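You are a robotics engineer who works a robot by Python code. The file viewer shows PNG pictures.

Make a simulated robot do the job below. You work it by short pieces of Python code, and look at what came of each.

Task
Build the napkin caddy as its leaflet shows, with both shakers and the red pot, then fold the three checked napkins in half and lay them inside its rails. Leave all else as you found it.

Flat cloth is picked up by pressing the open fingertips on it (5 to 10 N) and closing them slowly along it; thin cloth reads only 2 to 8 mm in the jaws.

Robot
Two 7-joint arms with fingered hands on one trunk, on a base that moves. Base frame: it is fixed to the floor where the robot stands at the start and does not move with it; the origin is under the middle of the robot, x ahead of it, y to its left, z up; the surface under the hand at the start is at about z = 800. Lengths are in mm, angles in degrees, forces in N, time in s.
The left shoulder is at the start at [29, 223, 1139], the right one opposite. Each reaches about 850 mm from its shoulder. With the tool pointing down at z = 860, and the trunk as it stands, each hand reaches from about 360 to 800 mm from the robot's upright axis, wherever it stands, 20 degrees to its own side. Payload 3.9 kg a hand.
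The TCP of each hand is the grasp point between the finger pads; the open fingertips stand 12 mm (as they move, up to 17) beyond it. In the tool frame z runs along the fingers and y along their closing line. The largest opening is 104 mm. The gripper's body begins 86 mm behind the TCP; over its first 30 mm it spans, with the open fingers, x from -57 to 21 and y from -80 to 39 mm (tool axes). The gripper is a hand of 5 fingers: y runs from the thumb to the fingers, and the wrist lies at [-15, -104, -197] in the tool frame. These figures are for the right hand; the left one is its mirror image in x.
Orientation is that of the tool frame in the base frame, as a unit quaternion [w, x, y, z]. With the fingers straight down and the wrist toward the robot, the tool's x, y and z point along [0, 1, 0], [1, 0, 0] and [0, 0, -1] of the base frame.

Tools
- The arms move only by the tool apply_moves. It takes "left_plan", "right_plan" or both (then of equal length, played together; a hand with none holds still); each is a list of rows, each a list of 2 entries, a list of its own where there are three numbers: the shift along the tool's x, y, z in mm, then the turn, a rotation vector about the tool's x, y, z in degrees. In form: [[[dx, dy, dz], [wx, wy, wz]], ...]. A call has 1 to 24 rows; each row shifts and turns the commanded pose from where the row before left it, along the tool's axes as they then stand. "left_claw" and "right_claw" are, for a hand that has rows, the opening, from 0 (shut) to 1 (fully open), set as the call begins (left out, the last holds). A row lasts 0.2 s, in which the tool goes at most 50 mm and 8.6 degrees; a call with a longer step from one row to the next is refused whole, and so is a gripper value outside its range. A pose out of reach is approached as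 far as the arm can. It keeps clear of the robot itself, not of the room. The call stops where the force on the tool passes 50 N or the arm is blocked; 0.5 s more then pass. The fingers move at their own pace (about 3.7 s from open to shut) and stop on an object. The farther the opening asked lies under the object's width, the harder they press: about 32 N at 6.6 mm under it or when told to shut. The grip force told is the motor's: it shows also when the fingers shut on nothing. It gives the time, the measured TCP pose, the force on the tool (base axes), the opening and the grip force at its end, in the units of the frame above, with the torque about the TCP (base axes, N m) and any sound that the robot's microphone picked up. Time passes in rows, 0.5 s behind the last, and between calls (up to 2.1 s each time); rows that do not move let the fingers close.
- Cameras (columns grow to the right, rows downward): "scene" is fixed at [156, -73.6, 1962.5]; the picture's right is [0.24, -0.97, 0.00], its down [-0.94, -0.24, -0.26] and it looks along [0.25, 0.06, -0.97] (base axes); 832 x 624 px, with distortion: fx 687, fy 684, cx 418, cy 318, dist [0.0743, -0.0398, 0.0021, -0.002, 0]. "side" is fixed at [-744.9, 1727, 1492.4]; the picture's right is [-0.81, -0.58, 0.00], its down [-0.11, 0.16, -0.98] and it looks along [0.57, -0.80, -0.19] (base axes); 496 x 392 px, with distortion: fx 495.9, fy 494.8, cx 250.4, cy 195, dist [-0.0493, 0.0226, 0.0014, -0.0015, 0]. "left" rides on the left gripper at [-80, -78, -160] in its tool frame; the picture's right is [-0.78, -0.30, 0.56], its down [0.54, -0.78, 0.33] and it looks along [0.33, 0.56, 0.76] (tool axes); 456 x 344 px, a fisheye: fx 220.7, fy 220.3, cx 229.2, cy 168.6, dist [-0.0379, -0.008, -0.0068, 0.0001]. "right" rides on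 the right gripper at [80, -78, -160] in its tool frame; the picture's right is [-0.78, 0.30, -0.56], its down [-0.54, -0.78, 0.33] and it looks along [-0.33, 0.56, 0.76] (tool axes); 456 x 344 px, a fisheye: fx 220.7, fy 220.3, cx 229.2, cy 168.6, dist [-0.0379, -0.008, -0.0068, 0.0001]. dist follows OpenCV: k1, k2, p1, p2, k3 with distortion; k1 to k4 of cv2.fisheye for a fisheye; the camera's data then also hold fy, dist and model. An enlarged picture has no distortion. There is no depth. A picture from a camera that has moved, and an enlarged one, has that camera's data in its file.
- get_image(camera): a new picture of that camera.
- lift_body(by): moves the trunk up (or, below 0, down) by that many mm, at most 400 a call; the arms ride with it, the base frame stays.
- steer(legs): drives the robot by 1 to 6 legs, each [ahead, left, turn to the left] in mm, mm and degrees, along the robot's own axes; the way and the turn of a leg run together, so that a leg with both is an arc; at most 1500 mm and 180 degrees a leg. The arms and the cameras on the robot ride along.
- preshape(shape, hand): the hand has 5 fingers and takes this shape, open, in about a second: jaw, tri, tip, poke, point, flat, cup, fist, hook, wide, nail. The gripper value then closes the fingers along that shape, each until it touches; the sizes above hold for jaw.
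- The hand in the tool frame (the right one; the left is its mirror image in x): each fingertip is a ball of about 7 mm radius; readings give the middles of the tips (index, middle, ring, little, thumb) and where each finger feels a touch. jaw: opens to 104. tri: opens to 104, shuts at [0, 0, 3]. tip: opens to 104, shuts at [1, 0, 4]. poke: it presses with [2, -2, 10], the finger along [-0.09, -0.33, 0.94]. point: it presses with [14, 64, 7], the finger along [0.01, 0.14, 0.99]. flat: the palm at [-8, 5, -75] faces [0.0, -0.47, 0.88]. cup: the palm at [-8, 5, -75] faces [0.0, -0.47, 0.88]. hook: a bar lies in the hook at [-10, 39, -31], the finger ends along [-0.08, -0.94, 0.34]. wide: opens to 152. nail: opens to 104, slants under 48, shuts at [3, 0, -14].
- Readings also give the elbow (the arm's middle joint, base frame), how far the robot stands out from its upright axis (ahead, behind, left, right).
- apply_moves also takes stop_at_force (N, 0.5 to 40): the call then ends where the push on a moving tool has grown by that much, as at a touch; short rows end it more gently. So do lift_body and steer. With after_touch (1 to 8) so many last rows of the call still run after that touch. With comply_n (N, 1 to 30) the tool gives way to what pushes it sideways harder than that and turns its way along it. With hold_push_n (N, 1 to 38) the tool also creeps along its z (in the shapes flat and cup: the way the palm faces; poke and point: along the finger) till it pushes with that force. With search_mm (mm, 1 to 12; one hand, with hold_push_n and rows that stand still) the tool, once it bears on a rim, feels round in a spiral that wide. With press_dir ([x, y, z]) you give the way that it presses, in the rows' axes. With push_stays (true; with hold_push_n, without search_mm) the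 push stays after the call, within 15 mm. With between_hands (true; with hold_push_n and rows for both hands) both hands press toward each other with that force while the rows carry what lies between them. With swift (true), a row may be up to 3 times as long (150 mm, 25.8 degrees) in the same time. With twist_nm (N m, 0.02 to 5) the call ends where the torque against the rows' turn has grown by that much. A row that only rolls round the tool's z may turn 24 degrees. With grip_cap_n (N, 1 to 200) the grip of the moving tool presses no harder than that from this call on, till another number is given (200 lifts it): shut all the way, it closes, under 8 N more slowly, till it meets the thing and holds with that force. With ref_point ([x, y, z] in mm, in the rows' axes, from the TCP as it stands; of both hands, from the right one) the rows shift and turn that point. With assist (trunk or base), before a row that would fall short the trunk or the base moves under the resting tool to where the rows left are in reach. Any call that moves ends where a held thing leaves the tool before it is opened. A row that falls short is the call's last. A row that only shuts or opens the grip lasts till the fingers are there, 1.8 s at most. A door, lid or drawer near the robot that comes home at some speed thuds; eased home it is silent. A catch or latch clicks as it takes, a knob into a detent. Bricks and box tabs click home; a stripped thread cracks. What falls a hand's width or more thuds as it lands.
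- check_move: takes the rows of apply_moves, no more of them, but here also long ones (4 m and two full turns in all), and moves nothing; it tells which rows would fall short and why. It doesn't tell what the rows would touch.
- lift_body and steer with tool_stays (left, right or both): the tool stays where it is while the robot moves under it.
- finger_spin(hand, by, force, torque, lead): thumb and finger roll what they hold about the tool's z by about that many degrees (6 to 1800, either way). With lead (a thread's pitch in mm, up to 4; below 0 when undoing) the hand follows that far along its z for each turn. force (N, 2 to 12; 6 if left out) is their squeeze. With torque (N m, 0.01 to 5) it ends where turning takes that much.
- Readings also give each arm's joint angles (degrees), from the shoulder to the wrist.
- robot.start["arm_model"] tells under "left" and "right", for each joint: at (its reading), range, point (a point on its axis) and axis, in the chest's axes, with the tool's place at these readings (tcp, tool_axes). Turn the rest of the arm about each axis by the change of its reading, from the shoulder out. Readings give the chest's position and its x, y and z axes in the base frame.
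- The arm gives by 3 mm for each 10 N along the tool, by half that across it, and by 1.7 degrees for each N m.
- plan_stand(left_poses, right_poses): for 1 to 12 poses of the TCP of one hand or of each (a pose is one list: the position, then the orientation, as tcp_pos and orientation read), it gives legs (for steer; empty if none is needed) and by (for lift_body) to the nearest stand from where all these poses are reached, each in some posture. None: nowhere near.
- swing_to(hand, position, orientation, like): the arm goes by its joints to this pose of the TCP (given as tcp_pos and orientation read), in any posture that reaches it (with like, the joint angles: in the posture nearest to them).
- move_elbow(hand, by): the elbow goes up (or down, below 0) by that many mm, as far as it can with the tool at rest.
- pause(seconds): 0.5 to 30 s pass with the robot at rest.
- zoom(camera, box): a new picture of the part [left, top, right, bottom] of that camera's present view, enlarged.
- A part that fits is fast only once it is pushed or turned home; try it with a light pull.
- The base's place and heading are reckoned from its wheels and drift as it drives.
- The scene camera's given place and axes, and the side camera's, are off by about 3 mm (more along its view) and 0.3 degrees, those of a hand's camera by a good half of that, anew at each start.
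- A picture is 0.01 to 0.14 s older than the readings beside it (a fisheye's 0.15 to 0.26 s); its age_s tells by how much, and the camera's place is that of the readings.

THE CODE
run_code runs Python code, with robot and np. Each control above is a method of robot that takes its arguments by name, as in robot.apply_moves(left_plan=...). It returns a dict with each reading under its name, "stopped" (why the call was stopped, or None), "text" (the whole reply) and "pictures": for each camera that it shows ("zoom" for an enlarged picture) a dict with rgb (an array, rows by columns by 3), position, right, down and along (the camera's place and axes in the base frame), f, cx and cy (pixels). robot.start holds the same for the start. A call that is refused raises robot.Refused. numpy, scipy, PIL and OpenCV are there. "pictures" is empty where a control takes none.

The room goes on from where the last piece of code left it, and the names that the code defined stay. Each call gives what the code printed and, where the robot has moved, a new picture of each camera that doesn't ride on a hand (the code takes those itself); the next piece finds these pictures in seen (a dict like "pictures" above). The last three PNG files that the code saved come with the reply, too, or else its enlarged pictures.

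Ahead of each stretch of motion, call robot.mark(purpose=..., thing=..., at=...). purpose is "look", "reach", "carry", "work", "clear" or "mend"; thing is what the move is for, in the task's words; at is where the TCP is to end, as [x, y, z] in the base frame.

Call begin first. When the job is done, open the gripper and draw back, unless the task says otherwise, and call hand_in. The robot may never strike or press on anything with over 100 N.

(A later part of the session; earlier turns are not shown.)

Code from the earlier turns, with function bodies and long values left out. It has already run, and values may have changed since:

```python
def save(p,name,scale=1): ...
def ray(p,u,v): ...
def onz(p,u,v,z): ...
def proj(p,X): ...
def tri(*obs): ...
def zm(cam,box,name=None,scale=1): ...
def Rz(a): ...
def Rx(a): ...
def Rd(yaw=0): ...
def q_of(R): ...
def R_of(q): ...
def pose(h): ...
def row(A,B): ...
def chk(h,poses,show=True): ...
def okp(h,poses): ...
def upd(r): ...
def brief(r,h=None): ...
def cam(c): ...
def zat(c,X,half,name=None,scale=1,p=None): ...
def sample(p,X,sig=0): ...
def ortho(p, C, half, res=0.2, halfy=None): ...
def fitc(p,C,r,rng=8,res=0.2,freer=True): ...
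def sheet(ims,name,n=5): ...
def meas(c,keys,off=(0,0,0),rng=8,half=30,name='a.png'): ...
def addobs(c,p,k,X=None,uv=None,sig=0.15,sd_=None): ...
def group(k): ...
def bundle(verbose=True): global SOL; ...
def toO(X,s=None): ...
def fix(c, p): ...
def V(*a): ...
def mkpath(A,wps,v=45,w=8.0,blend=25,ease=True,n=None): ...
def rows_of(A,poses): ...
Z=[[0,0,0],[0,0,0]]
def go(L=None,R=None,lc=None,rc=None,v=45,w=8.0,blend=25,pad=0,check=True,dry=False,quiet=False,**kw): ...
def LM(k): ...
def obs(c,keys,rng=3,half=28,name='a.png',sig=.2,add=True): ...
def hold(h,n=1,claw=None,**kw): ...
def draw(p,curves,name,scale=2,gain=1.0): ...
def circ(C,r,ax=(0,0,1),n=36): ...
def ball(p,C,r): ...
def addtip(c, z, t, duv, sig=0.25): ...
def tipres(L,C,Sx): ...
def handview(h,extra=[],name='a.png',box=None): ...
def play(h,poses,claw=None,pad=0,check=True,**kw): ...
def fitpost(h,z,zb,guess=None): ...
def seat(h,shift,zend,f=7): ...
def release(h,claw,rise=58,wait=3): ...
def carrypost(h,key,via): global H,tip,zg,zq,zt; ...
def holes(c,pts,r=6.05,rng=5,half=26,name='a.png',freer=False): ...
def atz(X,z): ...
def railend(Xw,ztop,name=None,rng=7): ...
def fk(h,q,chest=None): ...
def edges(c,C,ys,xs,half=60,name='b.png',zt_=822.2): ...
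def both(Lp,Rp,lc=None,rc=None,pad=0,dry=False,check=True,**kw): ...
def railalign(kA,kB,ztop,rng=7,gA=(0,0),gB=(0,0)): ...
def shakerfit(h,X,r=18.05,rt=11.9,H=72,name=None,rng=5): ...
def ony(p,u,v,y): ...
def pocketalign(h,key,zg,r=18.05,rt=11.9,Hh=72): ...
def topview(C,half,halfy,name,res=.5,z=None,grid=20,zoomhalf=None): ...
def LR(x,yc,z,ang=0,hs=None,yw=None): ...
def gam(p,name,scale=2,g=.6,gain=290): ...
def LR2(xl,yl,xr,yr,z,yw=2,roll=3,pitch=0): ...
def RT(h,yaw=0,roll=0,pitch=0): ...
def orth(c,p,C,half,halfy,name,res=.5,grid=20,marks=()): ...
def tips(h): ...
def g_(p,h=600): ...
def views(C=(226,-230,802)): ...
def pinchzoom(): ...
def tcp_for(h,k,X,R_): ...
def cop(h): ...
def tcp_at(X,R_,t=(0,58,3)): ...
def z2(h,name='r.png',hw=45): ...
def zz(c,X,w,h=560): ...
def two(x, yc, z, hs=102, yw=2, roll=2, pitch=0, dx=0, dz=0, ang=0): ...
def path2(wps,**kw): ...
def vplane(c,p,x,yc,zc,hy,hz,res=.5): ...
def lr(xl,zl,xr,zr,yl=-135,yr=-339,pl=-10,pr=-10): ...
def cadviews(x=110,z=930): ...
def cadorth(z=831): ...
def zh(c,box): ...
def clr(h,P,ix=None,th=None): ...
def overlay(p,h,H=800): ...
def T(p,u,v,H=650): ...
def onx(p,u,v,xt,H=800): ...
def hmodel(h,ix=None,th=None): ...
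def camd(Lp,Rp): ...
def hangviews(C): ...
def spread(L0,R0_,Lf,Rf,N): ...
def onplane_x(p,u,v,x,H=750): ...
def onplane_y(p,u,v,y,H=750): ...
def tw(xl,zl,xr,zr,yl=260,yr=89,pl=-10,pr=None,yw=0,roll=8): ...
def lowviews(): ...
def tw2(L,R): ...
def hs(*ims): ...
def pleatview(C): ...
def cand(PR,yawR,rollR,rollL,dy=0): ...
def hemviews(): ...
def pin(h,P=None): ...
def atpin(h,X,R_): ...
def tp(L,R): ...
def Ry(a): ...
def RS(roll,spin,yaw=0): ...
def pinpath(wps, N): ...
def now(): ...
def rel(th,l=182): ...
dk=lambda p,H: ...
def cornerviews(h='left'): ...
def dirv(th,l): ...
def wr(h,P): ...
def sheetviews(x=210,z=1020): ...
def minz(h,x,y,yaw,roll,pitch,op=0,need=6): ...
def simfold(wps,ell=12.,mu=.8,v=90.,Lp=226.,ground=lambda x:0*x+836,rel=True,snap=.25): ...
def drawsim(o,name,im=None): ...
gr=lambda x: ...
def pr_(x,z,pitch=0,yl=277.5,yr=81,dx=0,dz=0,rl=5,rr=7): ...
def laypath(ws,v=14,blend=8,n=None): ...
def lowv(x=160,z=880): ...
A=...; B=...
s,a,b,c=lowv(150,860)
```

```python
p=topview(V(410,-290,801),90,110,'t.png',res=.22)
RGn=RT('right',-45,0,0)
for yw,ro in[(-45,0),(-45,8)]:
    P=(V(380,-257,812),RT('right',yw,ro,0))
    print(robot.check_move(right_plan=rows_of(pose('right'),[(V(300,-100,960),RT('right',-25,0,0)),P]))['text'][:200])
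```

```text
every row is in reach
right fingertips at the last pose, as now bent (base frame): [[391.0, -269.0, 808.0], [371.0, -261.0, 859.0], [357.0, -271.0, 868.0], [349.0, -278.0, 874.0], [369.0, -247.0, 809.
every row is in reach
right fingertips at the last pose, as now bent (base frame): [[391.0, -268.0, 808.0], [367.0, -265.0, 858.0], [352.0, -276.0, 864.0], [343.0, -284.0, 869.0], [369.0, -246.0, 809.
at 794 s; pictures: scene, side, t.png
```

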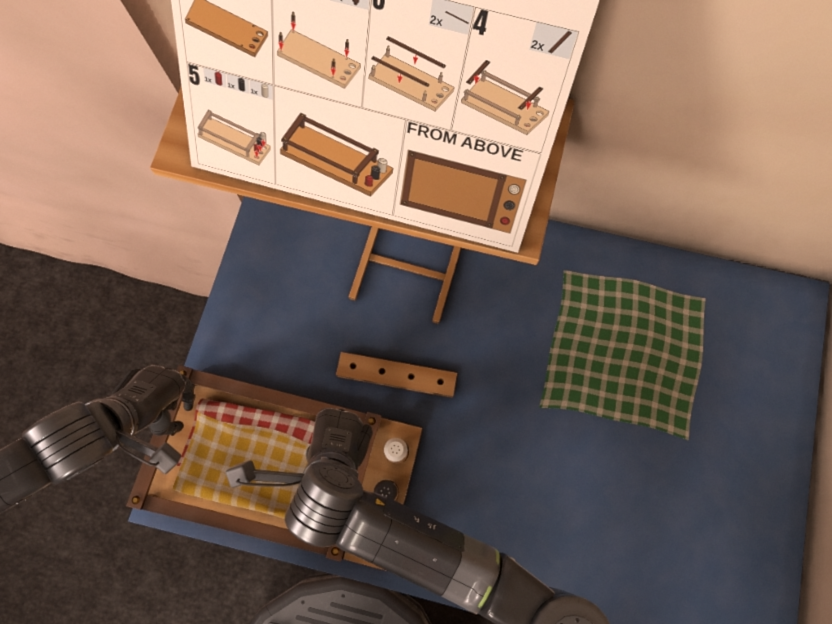

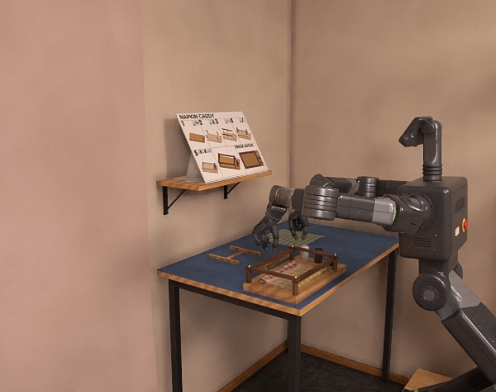

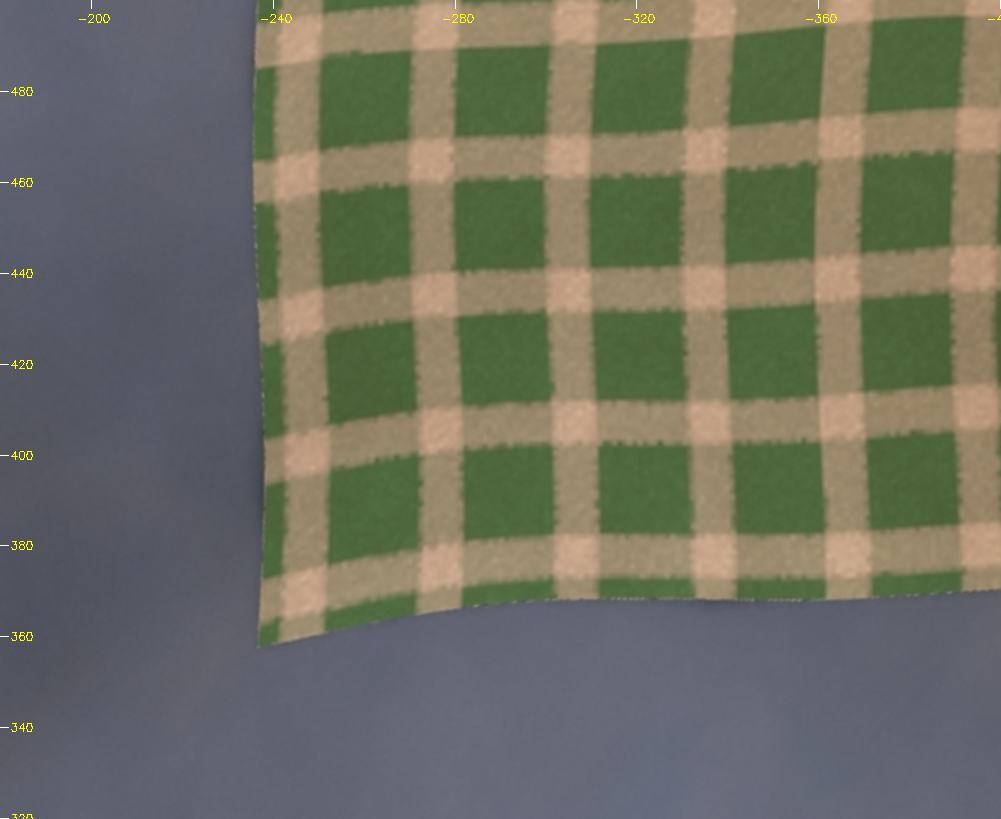

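```python
RGn=RT('right',-40,0,0)
robot.mark(purpose='reach',thing='green checked napkin (corner)',at=[382,-256,811])
Rw=[(V(250,-50,965),RT('right',-15,4,5)),(V(360,-225,900),RGn),(V(381.6,-256,828),RGn)]
print(min(clr('right',P,24,-24)[0][0][1][0] for P in mkpath(pose('right'),Rw,38,8,25)))
r=go(R=Rw,rc=.30,v=38,pad=3)
print(tips('right'))
b=fix('right',zm('right',[130,140,310,320])); 
im=orth('right',cam('right'),(385,-258,801),50,60,None,res=.14,marks=[tips('right')[0],tips('right')[2]])
hs(g_(b,714),im[:714]).save('c.png')
p=topview(V(158,170,838),125,215,'t.png',res=.45)
```

```text
47.0
right pos [381.4, -256.6, 828.5] F [0.1, 0.2, -0.2] T [0.02, 0.02, 0.0] open 30.4 grip 0.0 q [81.5, 26.2, -86.7, 57.9, 44.9, -73.0, 80.7] elbow [27.0, -347.0, 1071.0]
t 797.0 stopped None base [-302.7, 1.6, 0.8] chest [-310.9, -0.7, 1137.9]
  > right joints allow a turn about the tool's z of: [30.0, -90.0]
[array([ 398.43, -271.3 ,  823.6 ]), array([ 372.82, -259.87,  876.07]), array([ 364.49, -242.22,  826.1 ])]
at 797 s; pictures: scene, side, c.png, t.png
```

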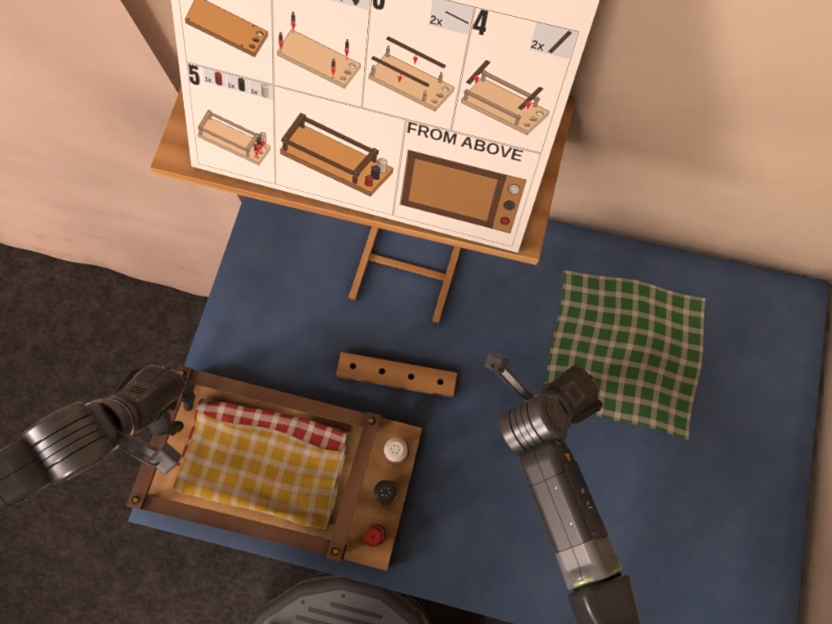

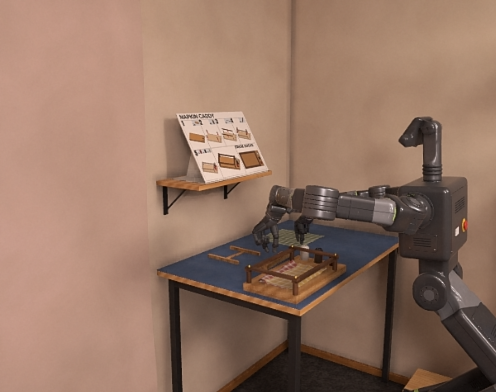

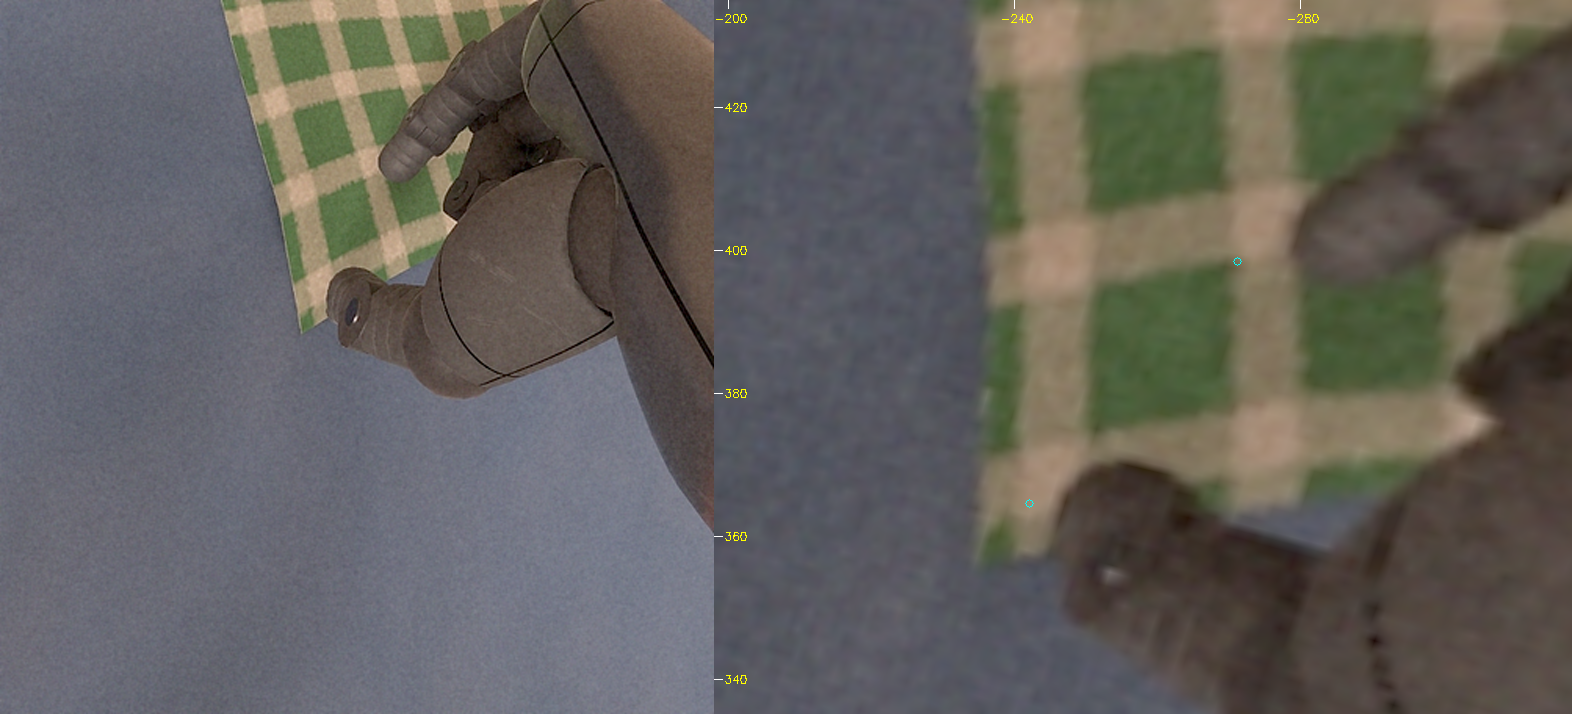

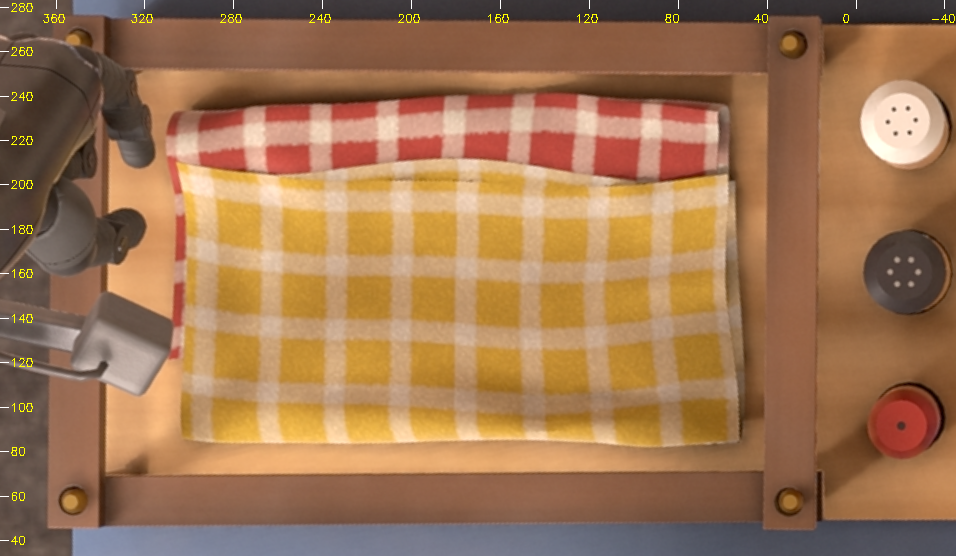

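```python
RGn=RT('right',-40,0,-3)
r=go(R=[(V(379.8,-254.8,813.3),RGn)],v=8)
r=hold('right',2,hold_push_n=5)
print(tips('right'))
r=hold('right',6,claw=0,grip_cap_n=8,hold_push_n=5)
print(tips('right'))
b,c=pleatview(V(380,-255,808))
```

```text
right pos [380.0, -254.9, 814.0] F [-0.3, -0.1, 1.6] T [0.05, 0.04, 0.02] open 30.7 grip 0.1 q [81.0, 25.7, -90.0, 59.0, 42.1, -72.2, 85.2] elbow [27.0, -345.0, 1067.0]
t 798.0 stopped None base [-302.7, 1.6, 0.8] chest [-311.0, -0.7, 1137.6]
  > right joints allow a turn about the tool's z of: [40.0, -100.0]
right pos [380.1, -254.7, 813.6] F [-0.4, -0.2, 3.8] T [0.08, 0.08, 0.02] open 31.9 grip 0.1 q [80.9, 25.6, -89.9, 58.7, 42.2, -72.1, 85.0] elbow [27.0, -344.0, 1066.0]
t 798.7 stopped None base [-302.7, 1.6, 0.8] chest [-311.4, -0.6, 1137.5]
  > right joints allow a turn about the tool's z of: [40.0, -100.0]
[[-0.4, 22.5, 4.9], [-7.8, -4.5, -47.6], [-25.0, -7.2, -56.9], [-35.5, -8.2, -63.0], [-1.2, -23.4, 2.8]]
[array([ 397.17, -269.69,  809.78]), array([ 370.11, -256.05,  860.98]), array([ 361.56, -240.63,  809.7 ])]
right pos [380.0, -253.3, 813.3] F [-2.0, 1.9, 4.3] T [0.07, 0.07, 0.0] open 0.0 grip 8.1 q [80.8, 25.4, -89.7, 58.5, 42.2, -72.0, 84.9] elbow [27.0, -343.0, 1066.0]
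t 802.1 stopped None base [-302.7, 1.7, 0.8] chest [-311.8, -0.2, 1137.5]
  > right joints allow a turn about the tool's z of: [40.0, -100.0]
[[5.2, -4.0, 1.6], [-8.2, -1.6, -59.3], [-24.7, -4.9, -65.3], [-36.9, -4.7, -69.7], [-0.8, -12.6, 2.9]]
[array([ 380.34, -246.8 ,  811.49]), array([ 371.65, -256.53,  872.51]), array([ 369.94, -245.91,  809.83])]
at 802 s; pictures: scene, side, c.png
```

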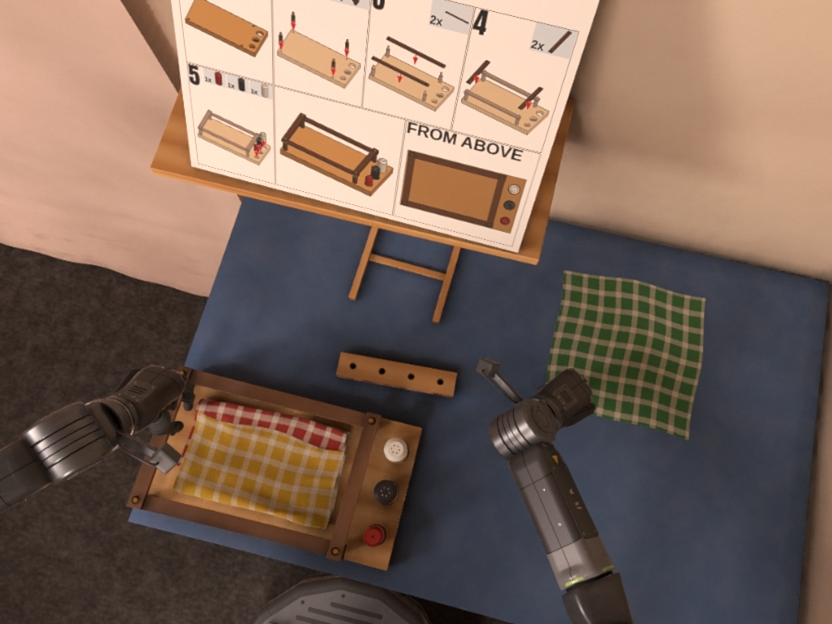

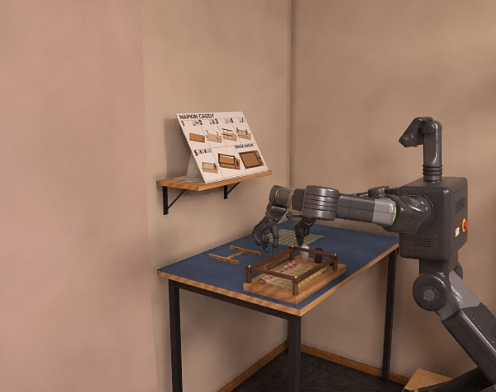

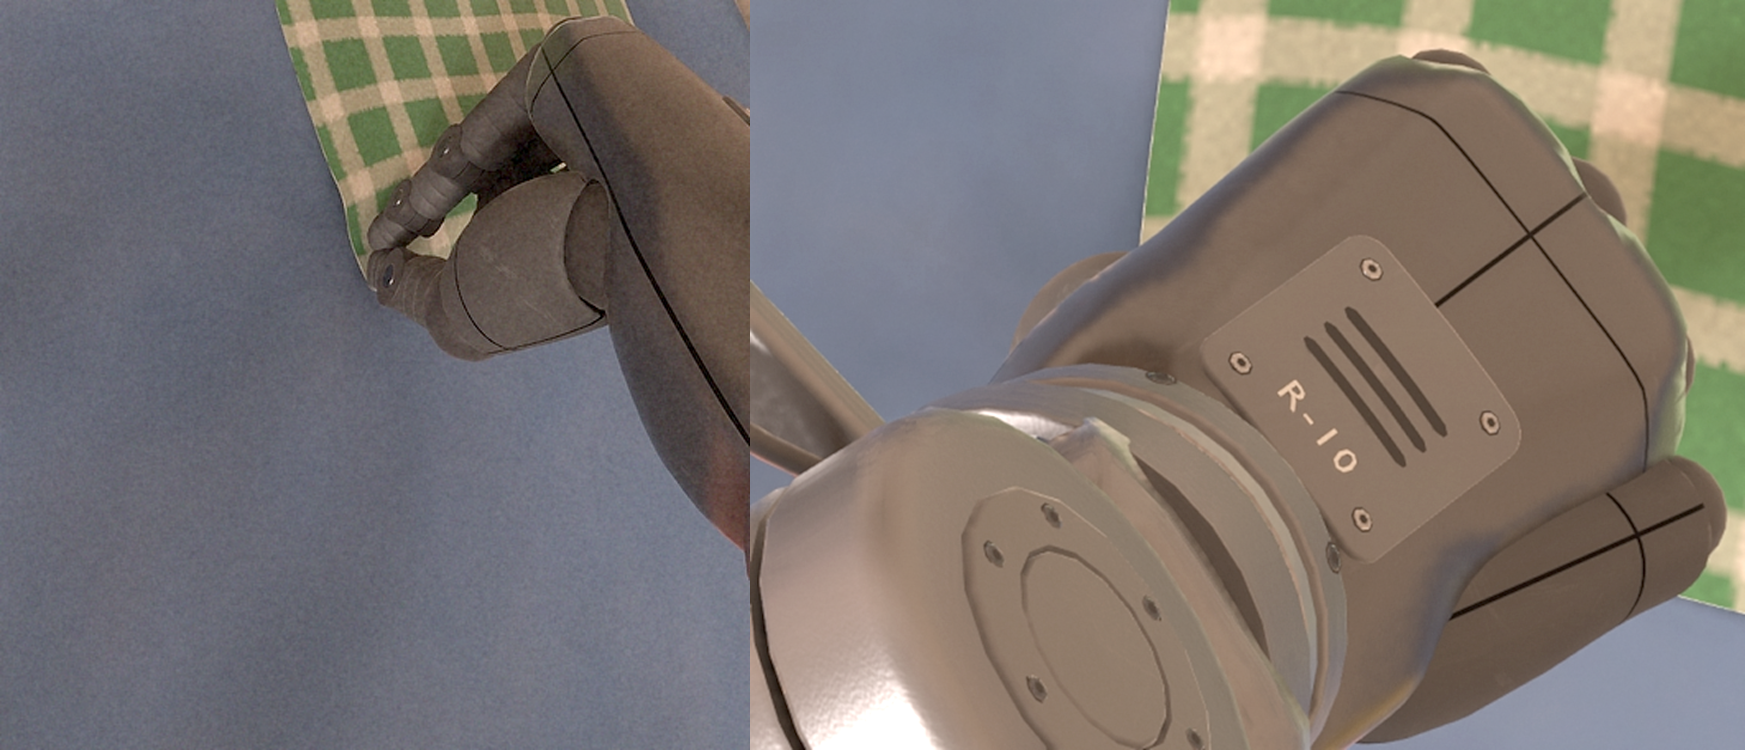

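```python
b=fix('right',zm('right',[180,160,260,240])); s=fix('side',zat('side',V(378,-250,812),12))
hs(g_(b,800),g_(s,800)).save('c.png')
print(r['text'])
```

```text
time: 802.1
left_tcp_pos: [191.5, 285.8, 954.9]
left_orientation: [-0.034, 0.726, 0.681, -0.09]
left_wrist_force: [0.6, -0.5, 0.1]
left_mean force: [0.57, -0.51, 0.03]
left_wrist_torque: [0.08, 0.1, 0.02]
left_opening: 18.0
left_gripper_force: 0.1
left_shape: tip
left_fingertips: [[-0.7, 15.3, 4.1], [8.2, -3.9, -48.2], [25.7, -7.1, -55.0], [36.5, -8.9, -62.8], [-0.2, -16.6, 3.6]]
left_joint angles: [120.5, 60.7, -118.4, 105.8, 86.2, -58.2, 43.5]
left_elbow: [-117.0, 501.0, 1205.0]
right_tcp_pos: [380.0, -253.3, 813.3]
right_orientation: [0.022, 0.906, 0.422, 0.007]
right_wrist_force: [-2.0, 1.9, 4.3]
right_mean force: [-1.86, 1.76, 4.28]
right_wrist_torque: [0.07, 0.07, 0.0]
right_opening: 0.0
right_gripper_force: 8.1
right_shape: tip
right_fingertips: [[5.2, -4.0, 1.6], [-8.2, -1.6, -59.3], [-24.7, -4.9, -65.3], [-36.9, -4.7, -69.7], [-0.8, -12.6, 2.9]]
right_joint angles: [80.8, 25.4, -89.7, 58.5, 42.2, -72.0, 84.9]
right_elbow: [27.0, -343.0, 1066.0]
right joints allow a turn about the tool's z of: [40.0, -100.0]
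trunk travel left (down, up): [-253.0, 138.0]
robot x, y, heading: [-302.7, 1.7, 0.8]
stands out: [720.0, 390.0, 580.0, 410.0]
chest position: [-311.8, -0.2, 1137.5]
chest axes: [[0.9974, 0.0113, -0.0715], [-0.0114, 0.9999, -0.0012], [0.0715, 0.002, 0.9974]]
at 802 s; pictures: c.png
```

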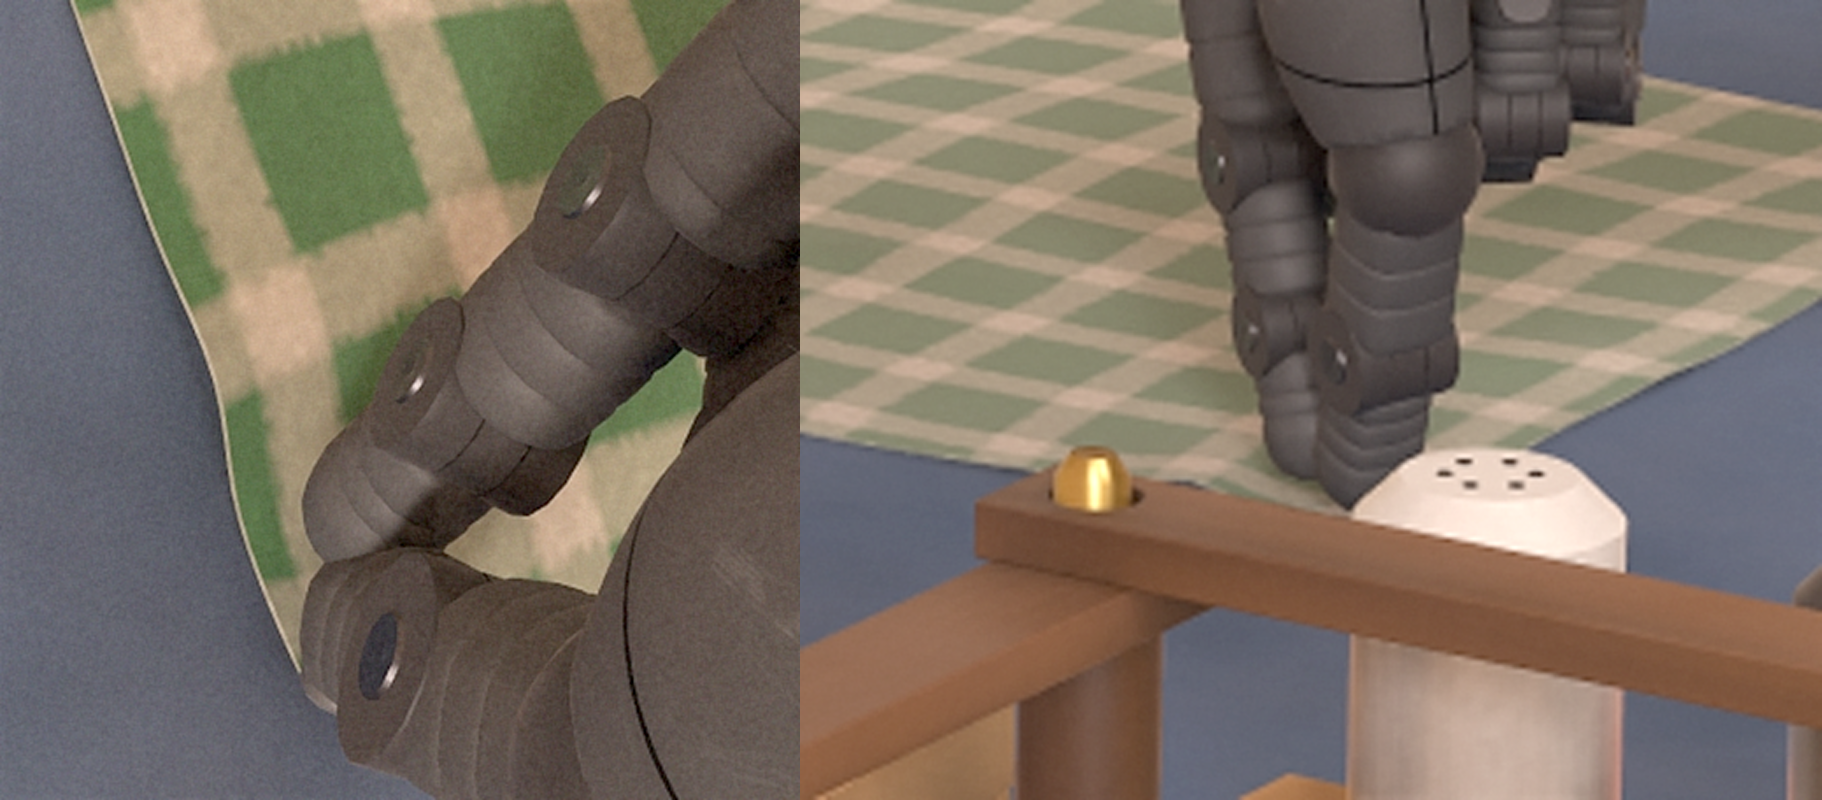

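```python
robot.mark(purpose='mend',thing='green checked napkin (corner)',at=[381,-256,813])
RGn=RT('right',-40,0,0)
r=go(R=[(V(380,-254,824),RT('right',-40,0,-1))],v=8,rc=.31,pad=5)
T0=np.array(r['right_wrist_torque']);F0=np.array(r['right_wrist_force'])
print(tips('right'))
b=fix('right',zm('right',[150,150,270,270]))
im=orth('right',cam('right'),(385,-258,801),50,60,None,res=.14,marks=[tips('right')[0],tips('right')[2]])
hs(g_(b,714),im[:714]).save('c.png')
```

```text
right pos [380.3, -255.7, 821.1] F [0.1, 0.4, -0.4] T [-0.01, 0.01, -0.02] open 32.8 grip 0.1 q [81.4, 26.2, -88.8, 59.0, 43.5, -72.5, 83.6] elbow [27.0, -347.0, 1070.0]
t 803.8 stopped None base [-302.7, 1.6, 0.8] chest [-310.7, -0.7, 1137.5]
  > right joints allow a turn about the tool's z of: [40.0, -100.0]
[array([ 397.77, -270.8 ,  818.16]), array([ 371.1 , -259.06,  868.88]), array([ 362.07, -240.22,  817.71])]
at 804 s; pictures: scene, side, c.png
```

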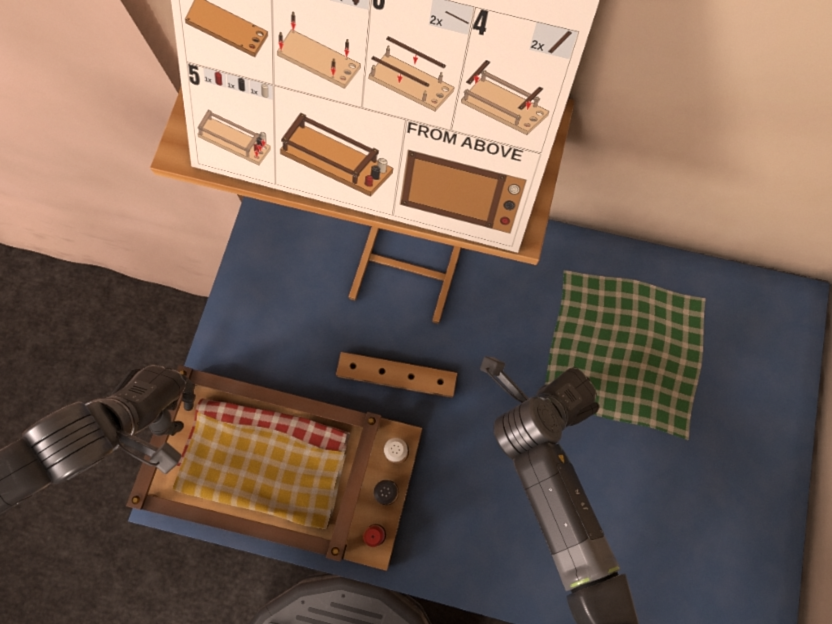

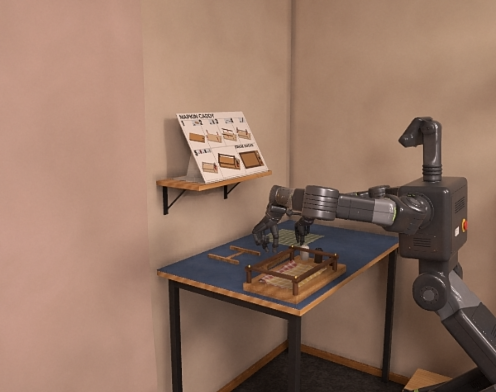

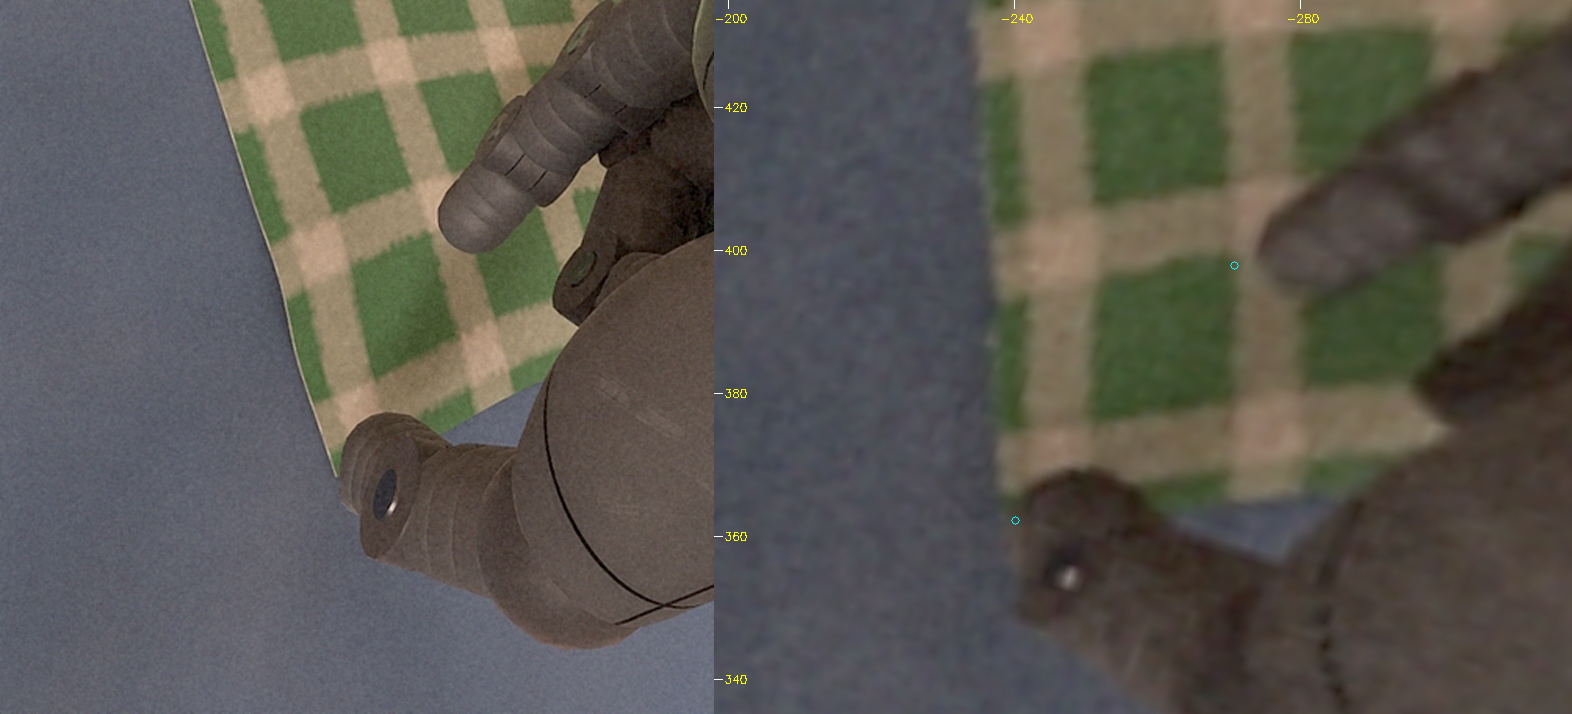

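```python
RGn=RT('right',-40,0,0.8)
r=go(R=[(V(383.8,-257.8,813.3),RGn)],v=6)
r=hold('right',4,hold_push_n=7)
def split(r):
    F=np.array(r.get('right_mean force',r['right_wrist_force']))-F0;Tq=np.array(r['right_wrist_torque'])-T0;P,R_=pose('right')
    d=Tq@R_[:,0]*1000; print('F',F.round(1),'T',Tq.round(2),'centre of push along closing line (mm)',round(-d/F[2],1),'alt',np.round([-Tq[1]/F[2]*1000,Tq[0]/F[2]*1000]))
split(r);print(tips('right'))
```

```text
right pos [383.0, -257.8, 814.1] F [0.0, 0.4, -0.3] T [-0.02, 0.01, -0.01] open 32.8 grip 0.0 q [81.0, 24.9, -87.5, 54.7, 46.3, -71.2, 79.9] elbow [29.0, -341.0, 1067.0]
t 804.9 stopped None base [-302.7, 1.6, 0.8] chest [-310.7, -0.7, 1137.5]
  > right joints allow a turn about the tool's z of: [30.0, -90.0]
right pos [383.9, -257.6, 812.6] F [-1.8, -0.9, 8.5] T [-0.12, -0.16, -0.04] open 33.1 grip 0.1 q [80.7, 24.4, -87.5, 53.9, 45.7, -70.8, 80.1] elbow [29.0, -338.0, 1065.0]
t 806.2 stopped None base [-302.7, 1.6, 0.7] chest [-312.4, -0.4, 1137.6]
  > right joints allow a turn about the tool's z of: [30.0, -90.0]
[[0.0, 22.0, 3.1], [-7.3, -2.5, -47.6], [-25.6, -7.7, -55.2], [-36.4, -7.5, -62.8], [0.1, -24.0, 2.7]]
F [-0.9 -1.1  6.2] T [-0.11 -0.17 -0.02] centre of push along closing line (mm) 32.6 alt [ 28. -18.]
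[array([ 400.67, -271.77,  809.21]), array([ 377.78, -261.96,  860.23]), array([ 365.61, -242.01,  810.22])]
at 806 s; pictures: scene, side
```

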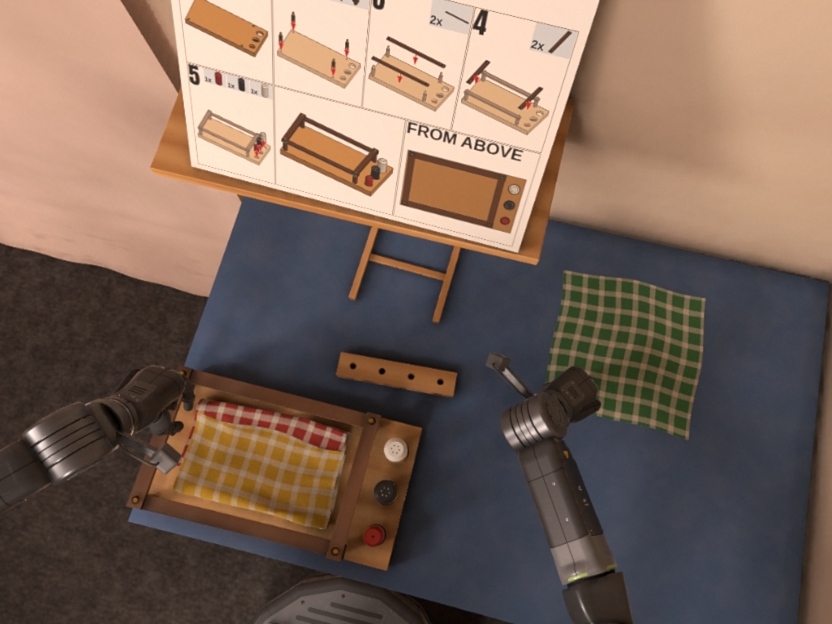

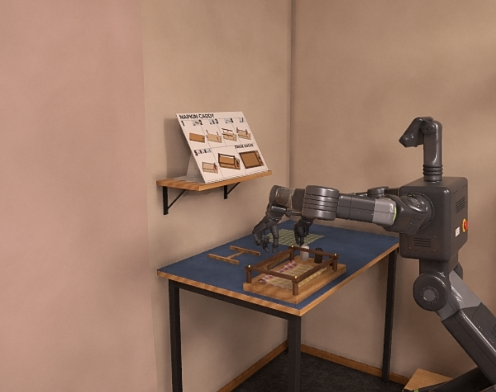

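```python
r=upd(robot.apply_moves(right_plan=[[[0,0,0],[-1.6,0,0]],Z,Z],hold_push_n=7));brief(r,'right')
F=np.array(r['right_wrist_force'])-F0;Tq=np.array(r['right_wrist_torque'])-T0;print(F,Tq,'centre',round(-(Tq@pose('right')[1][:,0])*1000/F[2],1),tips('right'))
```

```text
right pos [383.5, -256.7, 812.7] F [-1.7, 0.1, 7.3] T [-0.02, -0.01, -0.01] open 31.6 grip 0.0 q [80.6, 24.9, -88.0, 55.4, 44.4, -71.0, 81.8] elbow [28.0, -340.0, 1065.0]
t 807.0 stopped None base [-302.7, 1.7, 0.8] chest [-312.1, -0.3, 1137.5]
  > right joints allow a turn about the tool's z of: [30.0, -90.0]
[-1.8 -0.3  7.7] [-0.01 -0.02  0.01] centre 2.8 [array([ 400.97, -271.24,  809.14]), array([ 376.53, -260.6 ,  860.26]), array([ 365.28, -241.1 ,  809.85])]
at 807 s; pictures: scene, side
```

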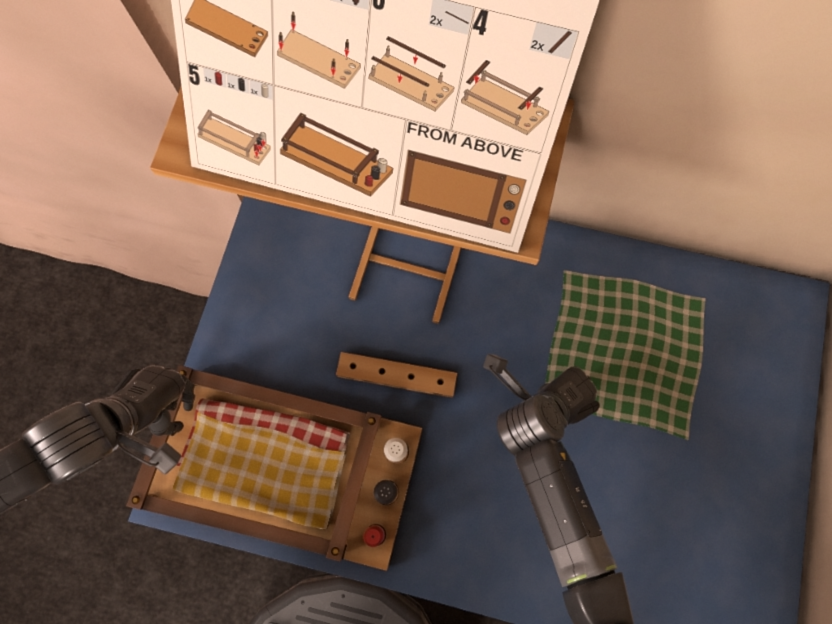

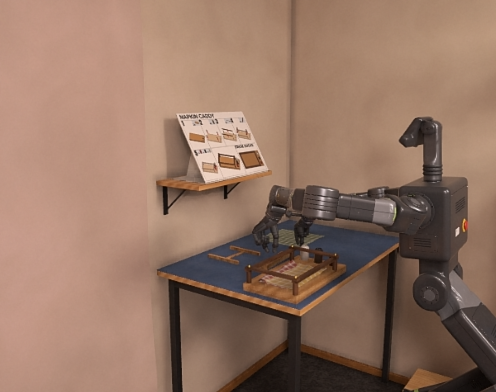

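```python
robot.mark(purpose='reach',thing='green checked napkin (corner)',at=[383,-257,813])
r=hold('right',6,claw=0,grip_cap_n=9,hold_push_n=7)
print(tips('right'))
b=fix('right',zm('right',[165,150,265,250])); s=fix('side',zat('side',V(380,-255,815),12))
hs(g_(b,800),g_(s,800)).save('c.png')
```

```text
right pos [383.1, -254.5, 812.8] F [-3.7, 3.0, 7.5] T [0.14, 0.14, 0.02] open 0.0 grip 9.4 q [80.5, 24.7, -88.0, 55.4, 44.4, -71.0, 81.7] elbow [28.0, -340.0, 1065.0]
t 810.3 stopped None base [-302.7, 1.6, 0.8] chest [-312.5, 0.2, 1137.5]
  > right joints allow a turn about the tool's z of: [30.0, -90.0]
[[7.2, -5.2, 1.0], [-8.1, -2.3, -58.9], [-24.8, -4.9, -64.8], [-37.3, -5.7, -69.5], [-1.1, -12.4, 3.1]]
[array([ 383.77, -245.65,  811.77]), array([ 375.76, -258.99,  871.67]), array([ 372.93, -247.37,  809.61])]
at 810 s; pictures: scene, side, c.png
```

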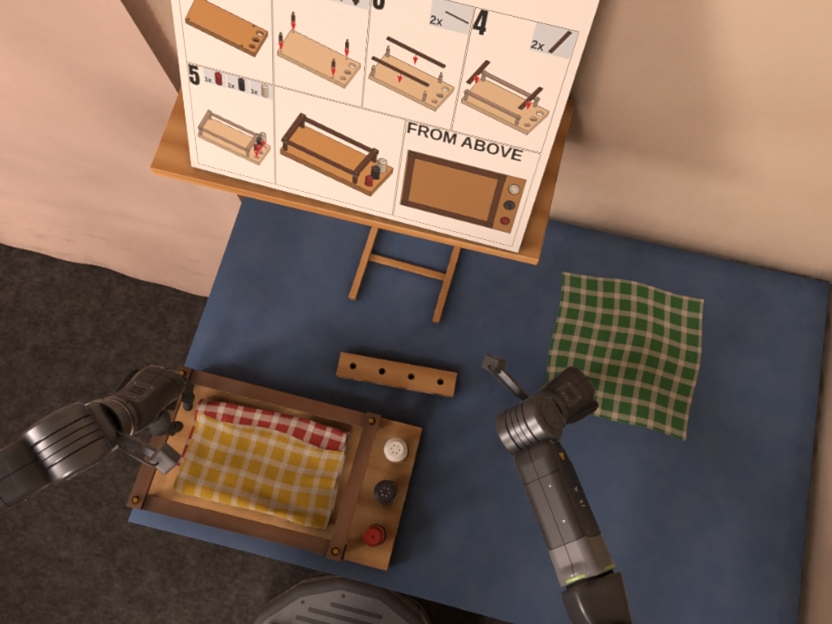

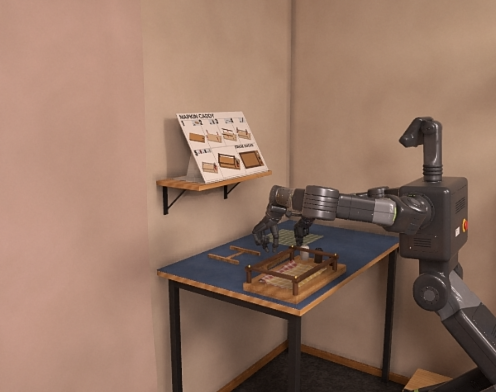

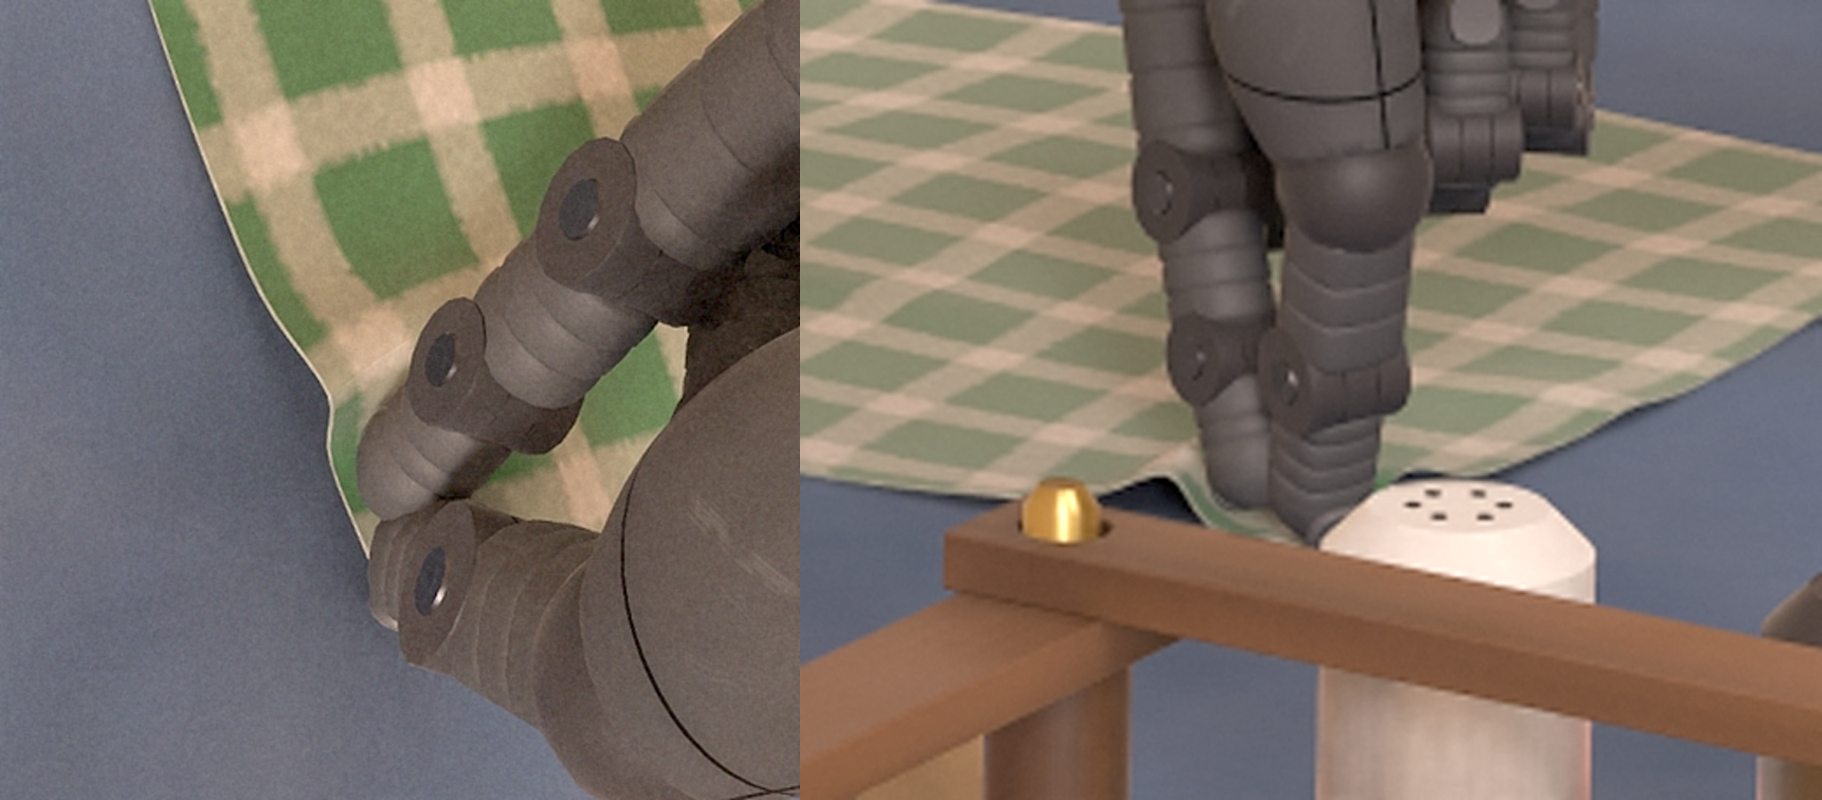

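```python
robot.mark(purpose='mend',thing='green checked napkin (raise a ridge at the corner)',at=[403,-262,813])
P0,Rg=pose('right'); d=Rg.T@V(np.cos(np.radians(-18)),np.sin(np.radians(-18)),0); d[2]=0
r=upd(robot.apply_moves(right_plan=[[(d*k).tolist(),[0,0,0]] for k in(3,5,5,5,3)]+[Z,Z],hold_push_n=4));brief(r,'right')
print(tips('right'))
b=fix('right',zm('right',[150,130,270,250])); s=fix('side',zat('side',V(405,-255,815),14))
hs(g_(b,800),g_(s,800)).save('c.png')
```

```text
right pos [403.0, -263.4, 812.7] F [-2.4, 0.7, 3.5] T [0.03, 0.06, 0.02] open 0.0 grip 9.3 q [80.8, 21.2, -87.1, 46.4, 45.2, -67.8, 77.0] elbow [35.0, -320.0, 1064.0]
t 812.1 stopped None base [-302.7, 1.6, 0.8] chest [-311.6, -0.4, 1137.5]
  > right joints allow a turn about the tool's z of: [20.0, -80.0]
[array([ 403.24, -259.42,  810.47]), array([ 395.67, -267.63,  871.59]), array([ 392.22, -258.39,  809.69])]
at 812 s; pictures: scene, side, c.png
```

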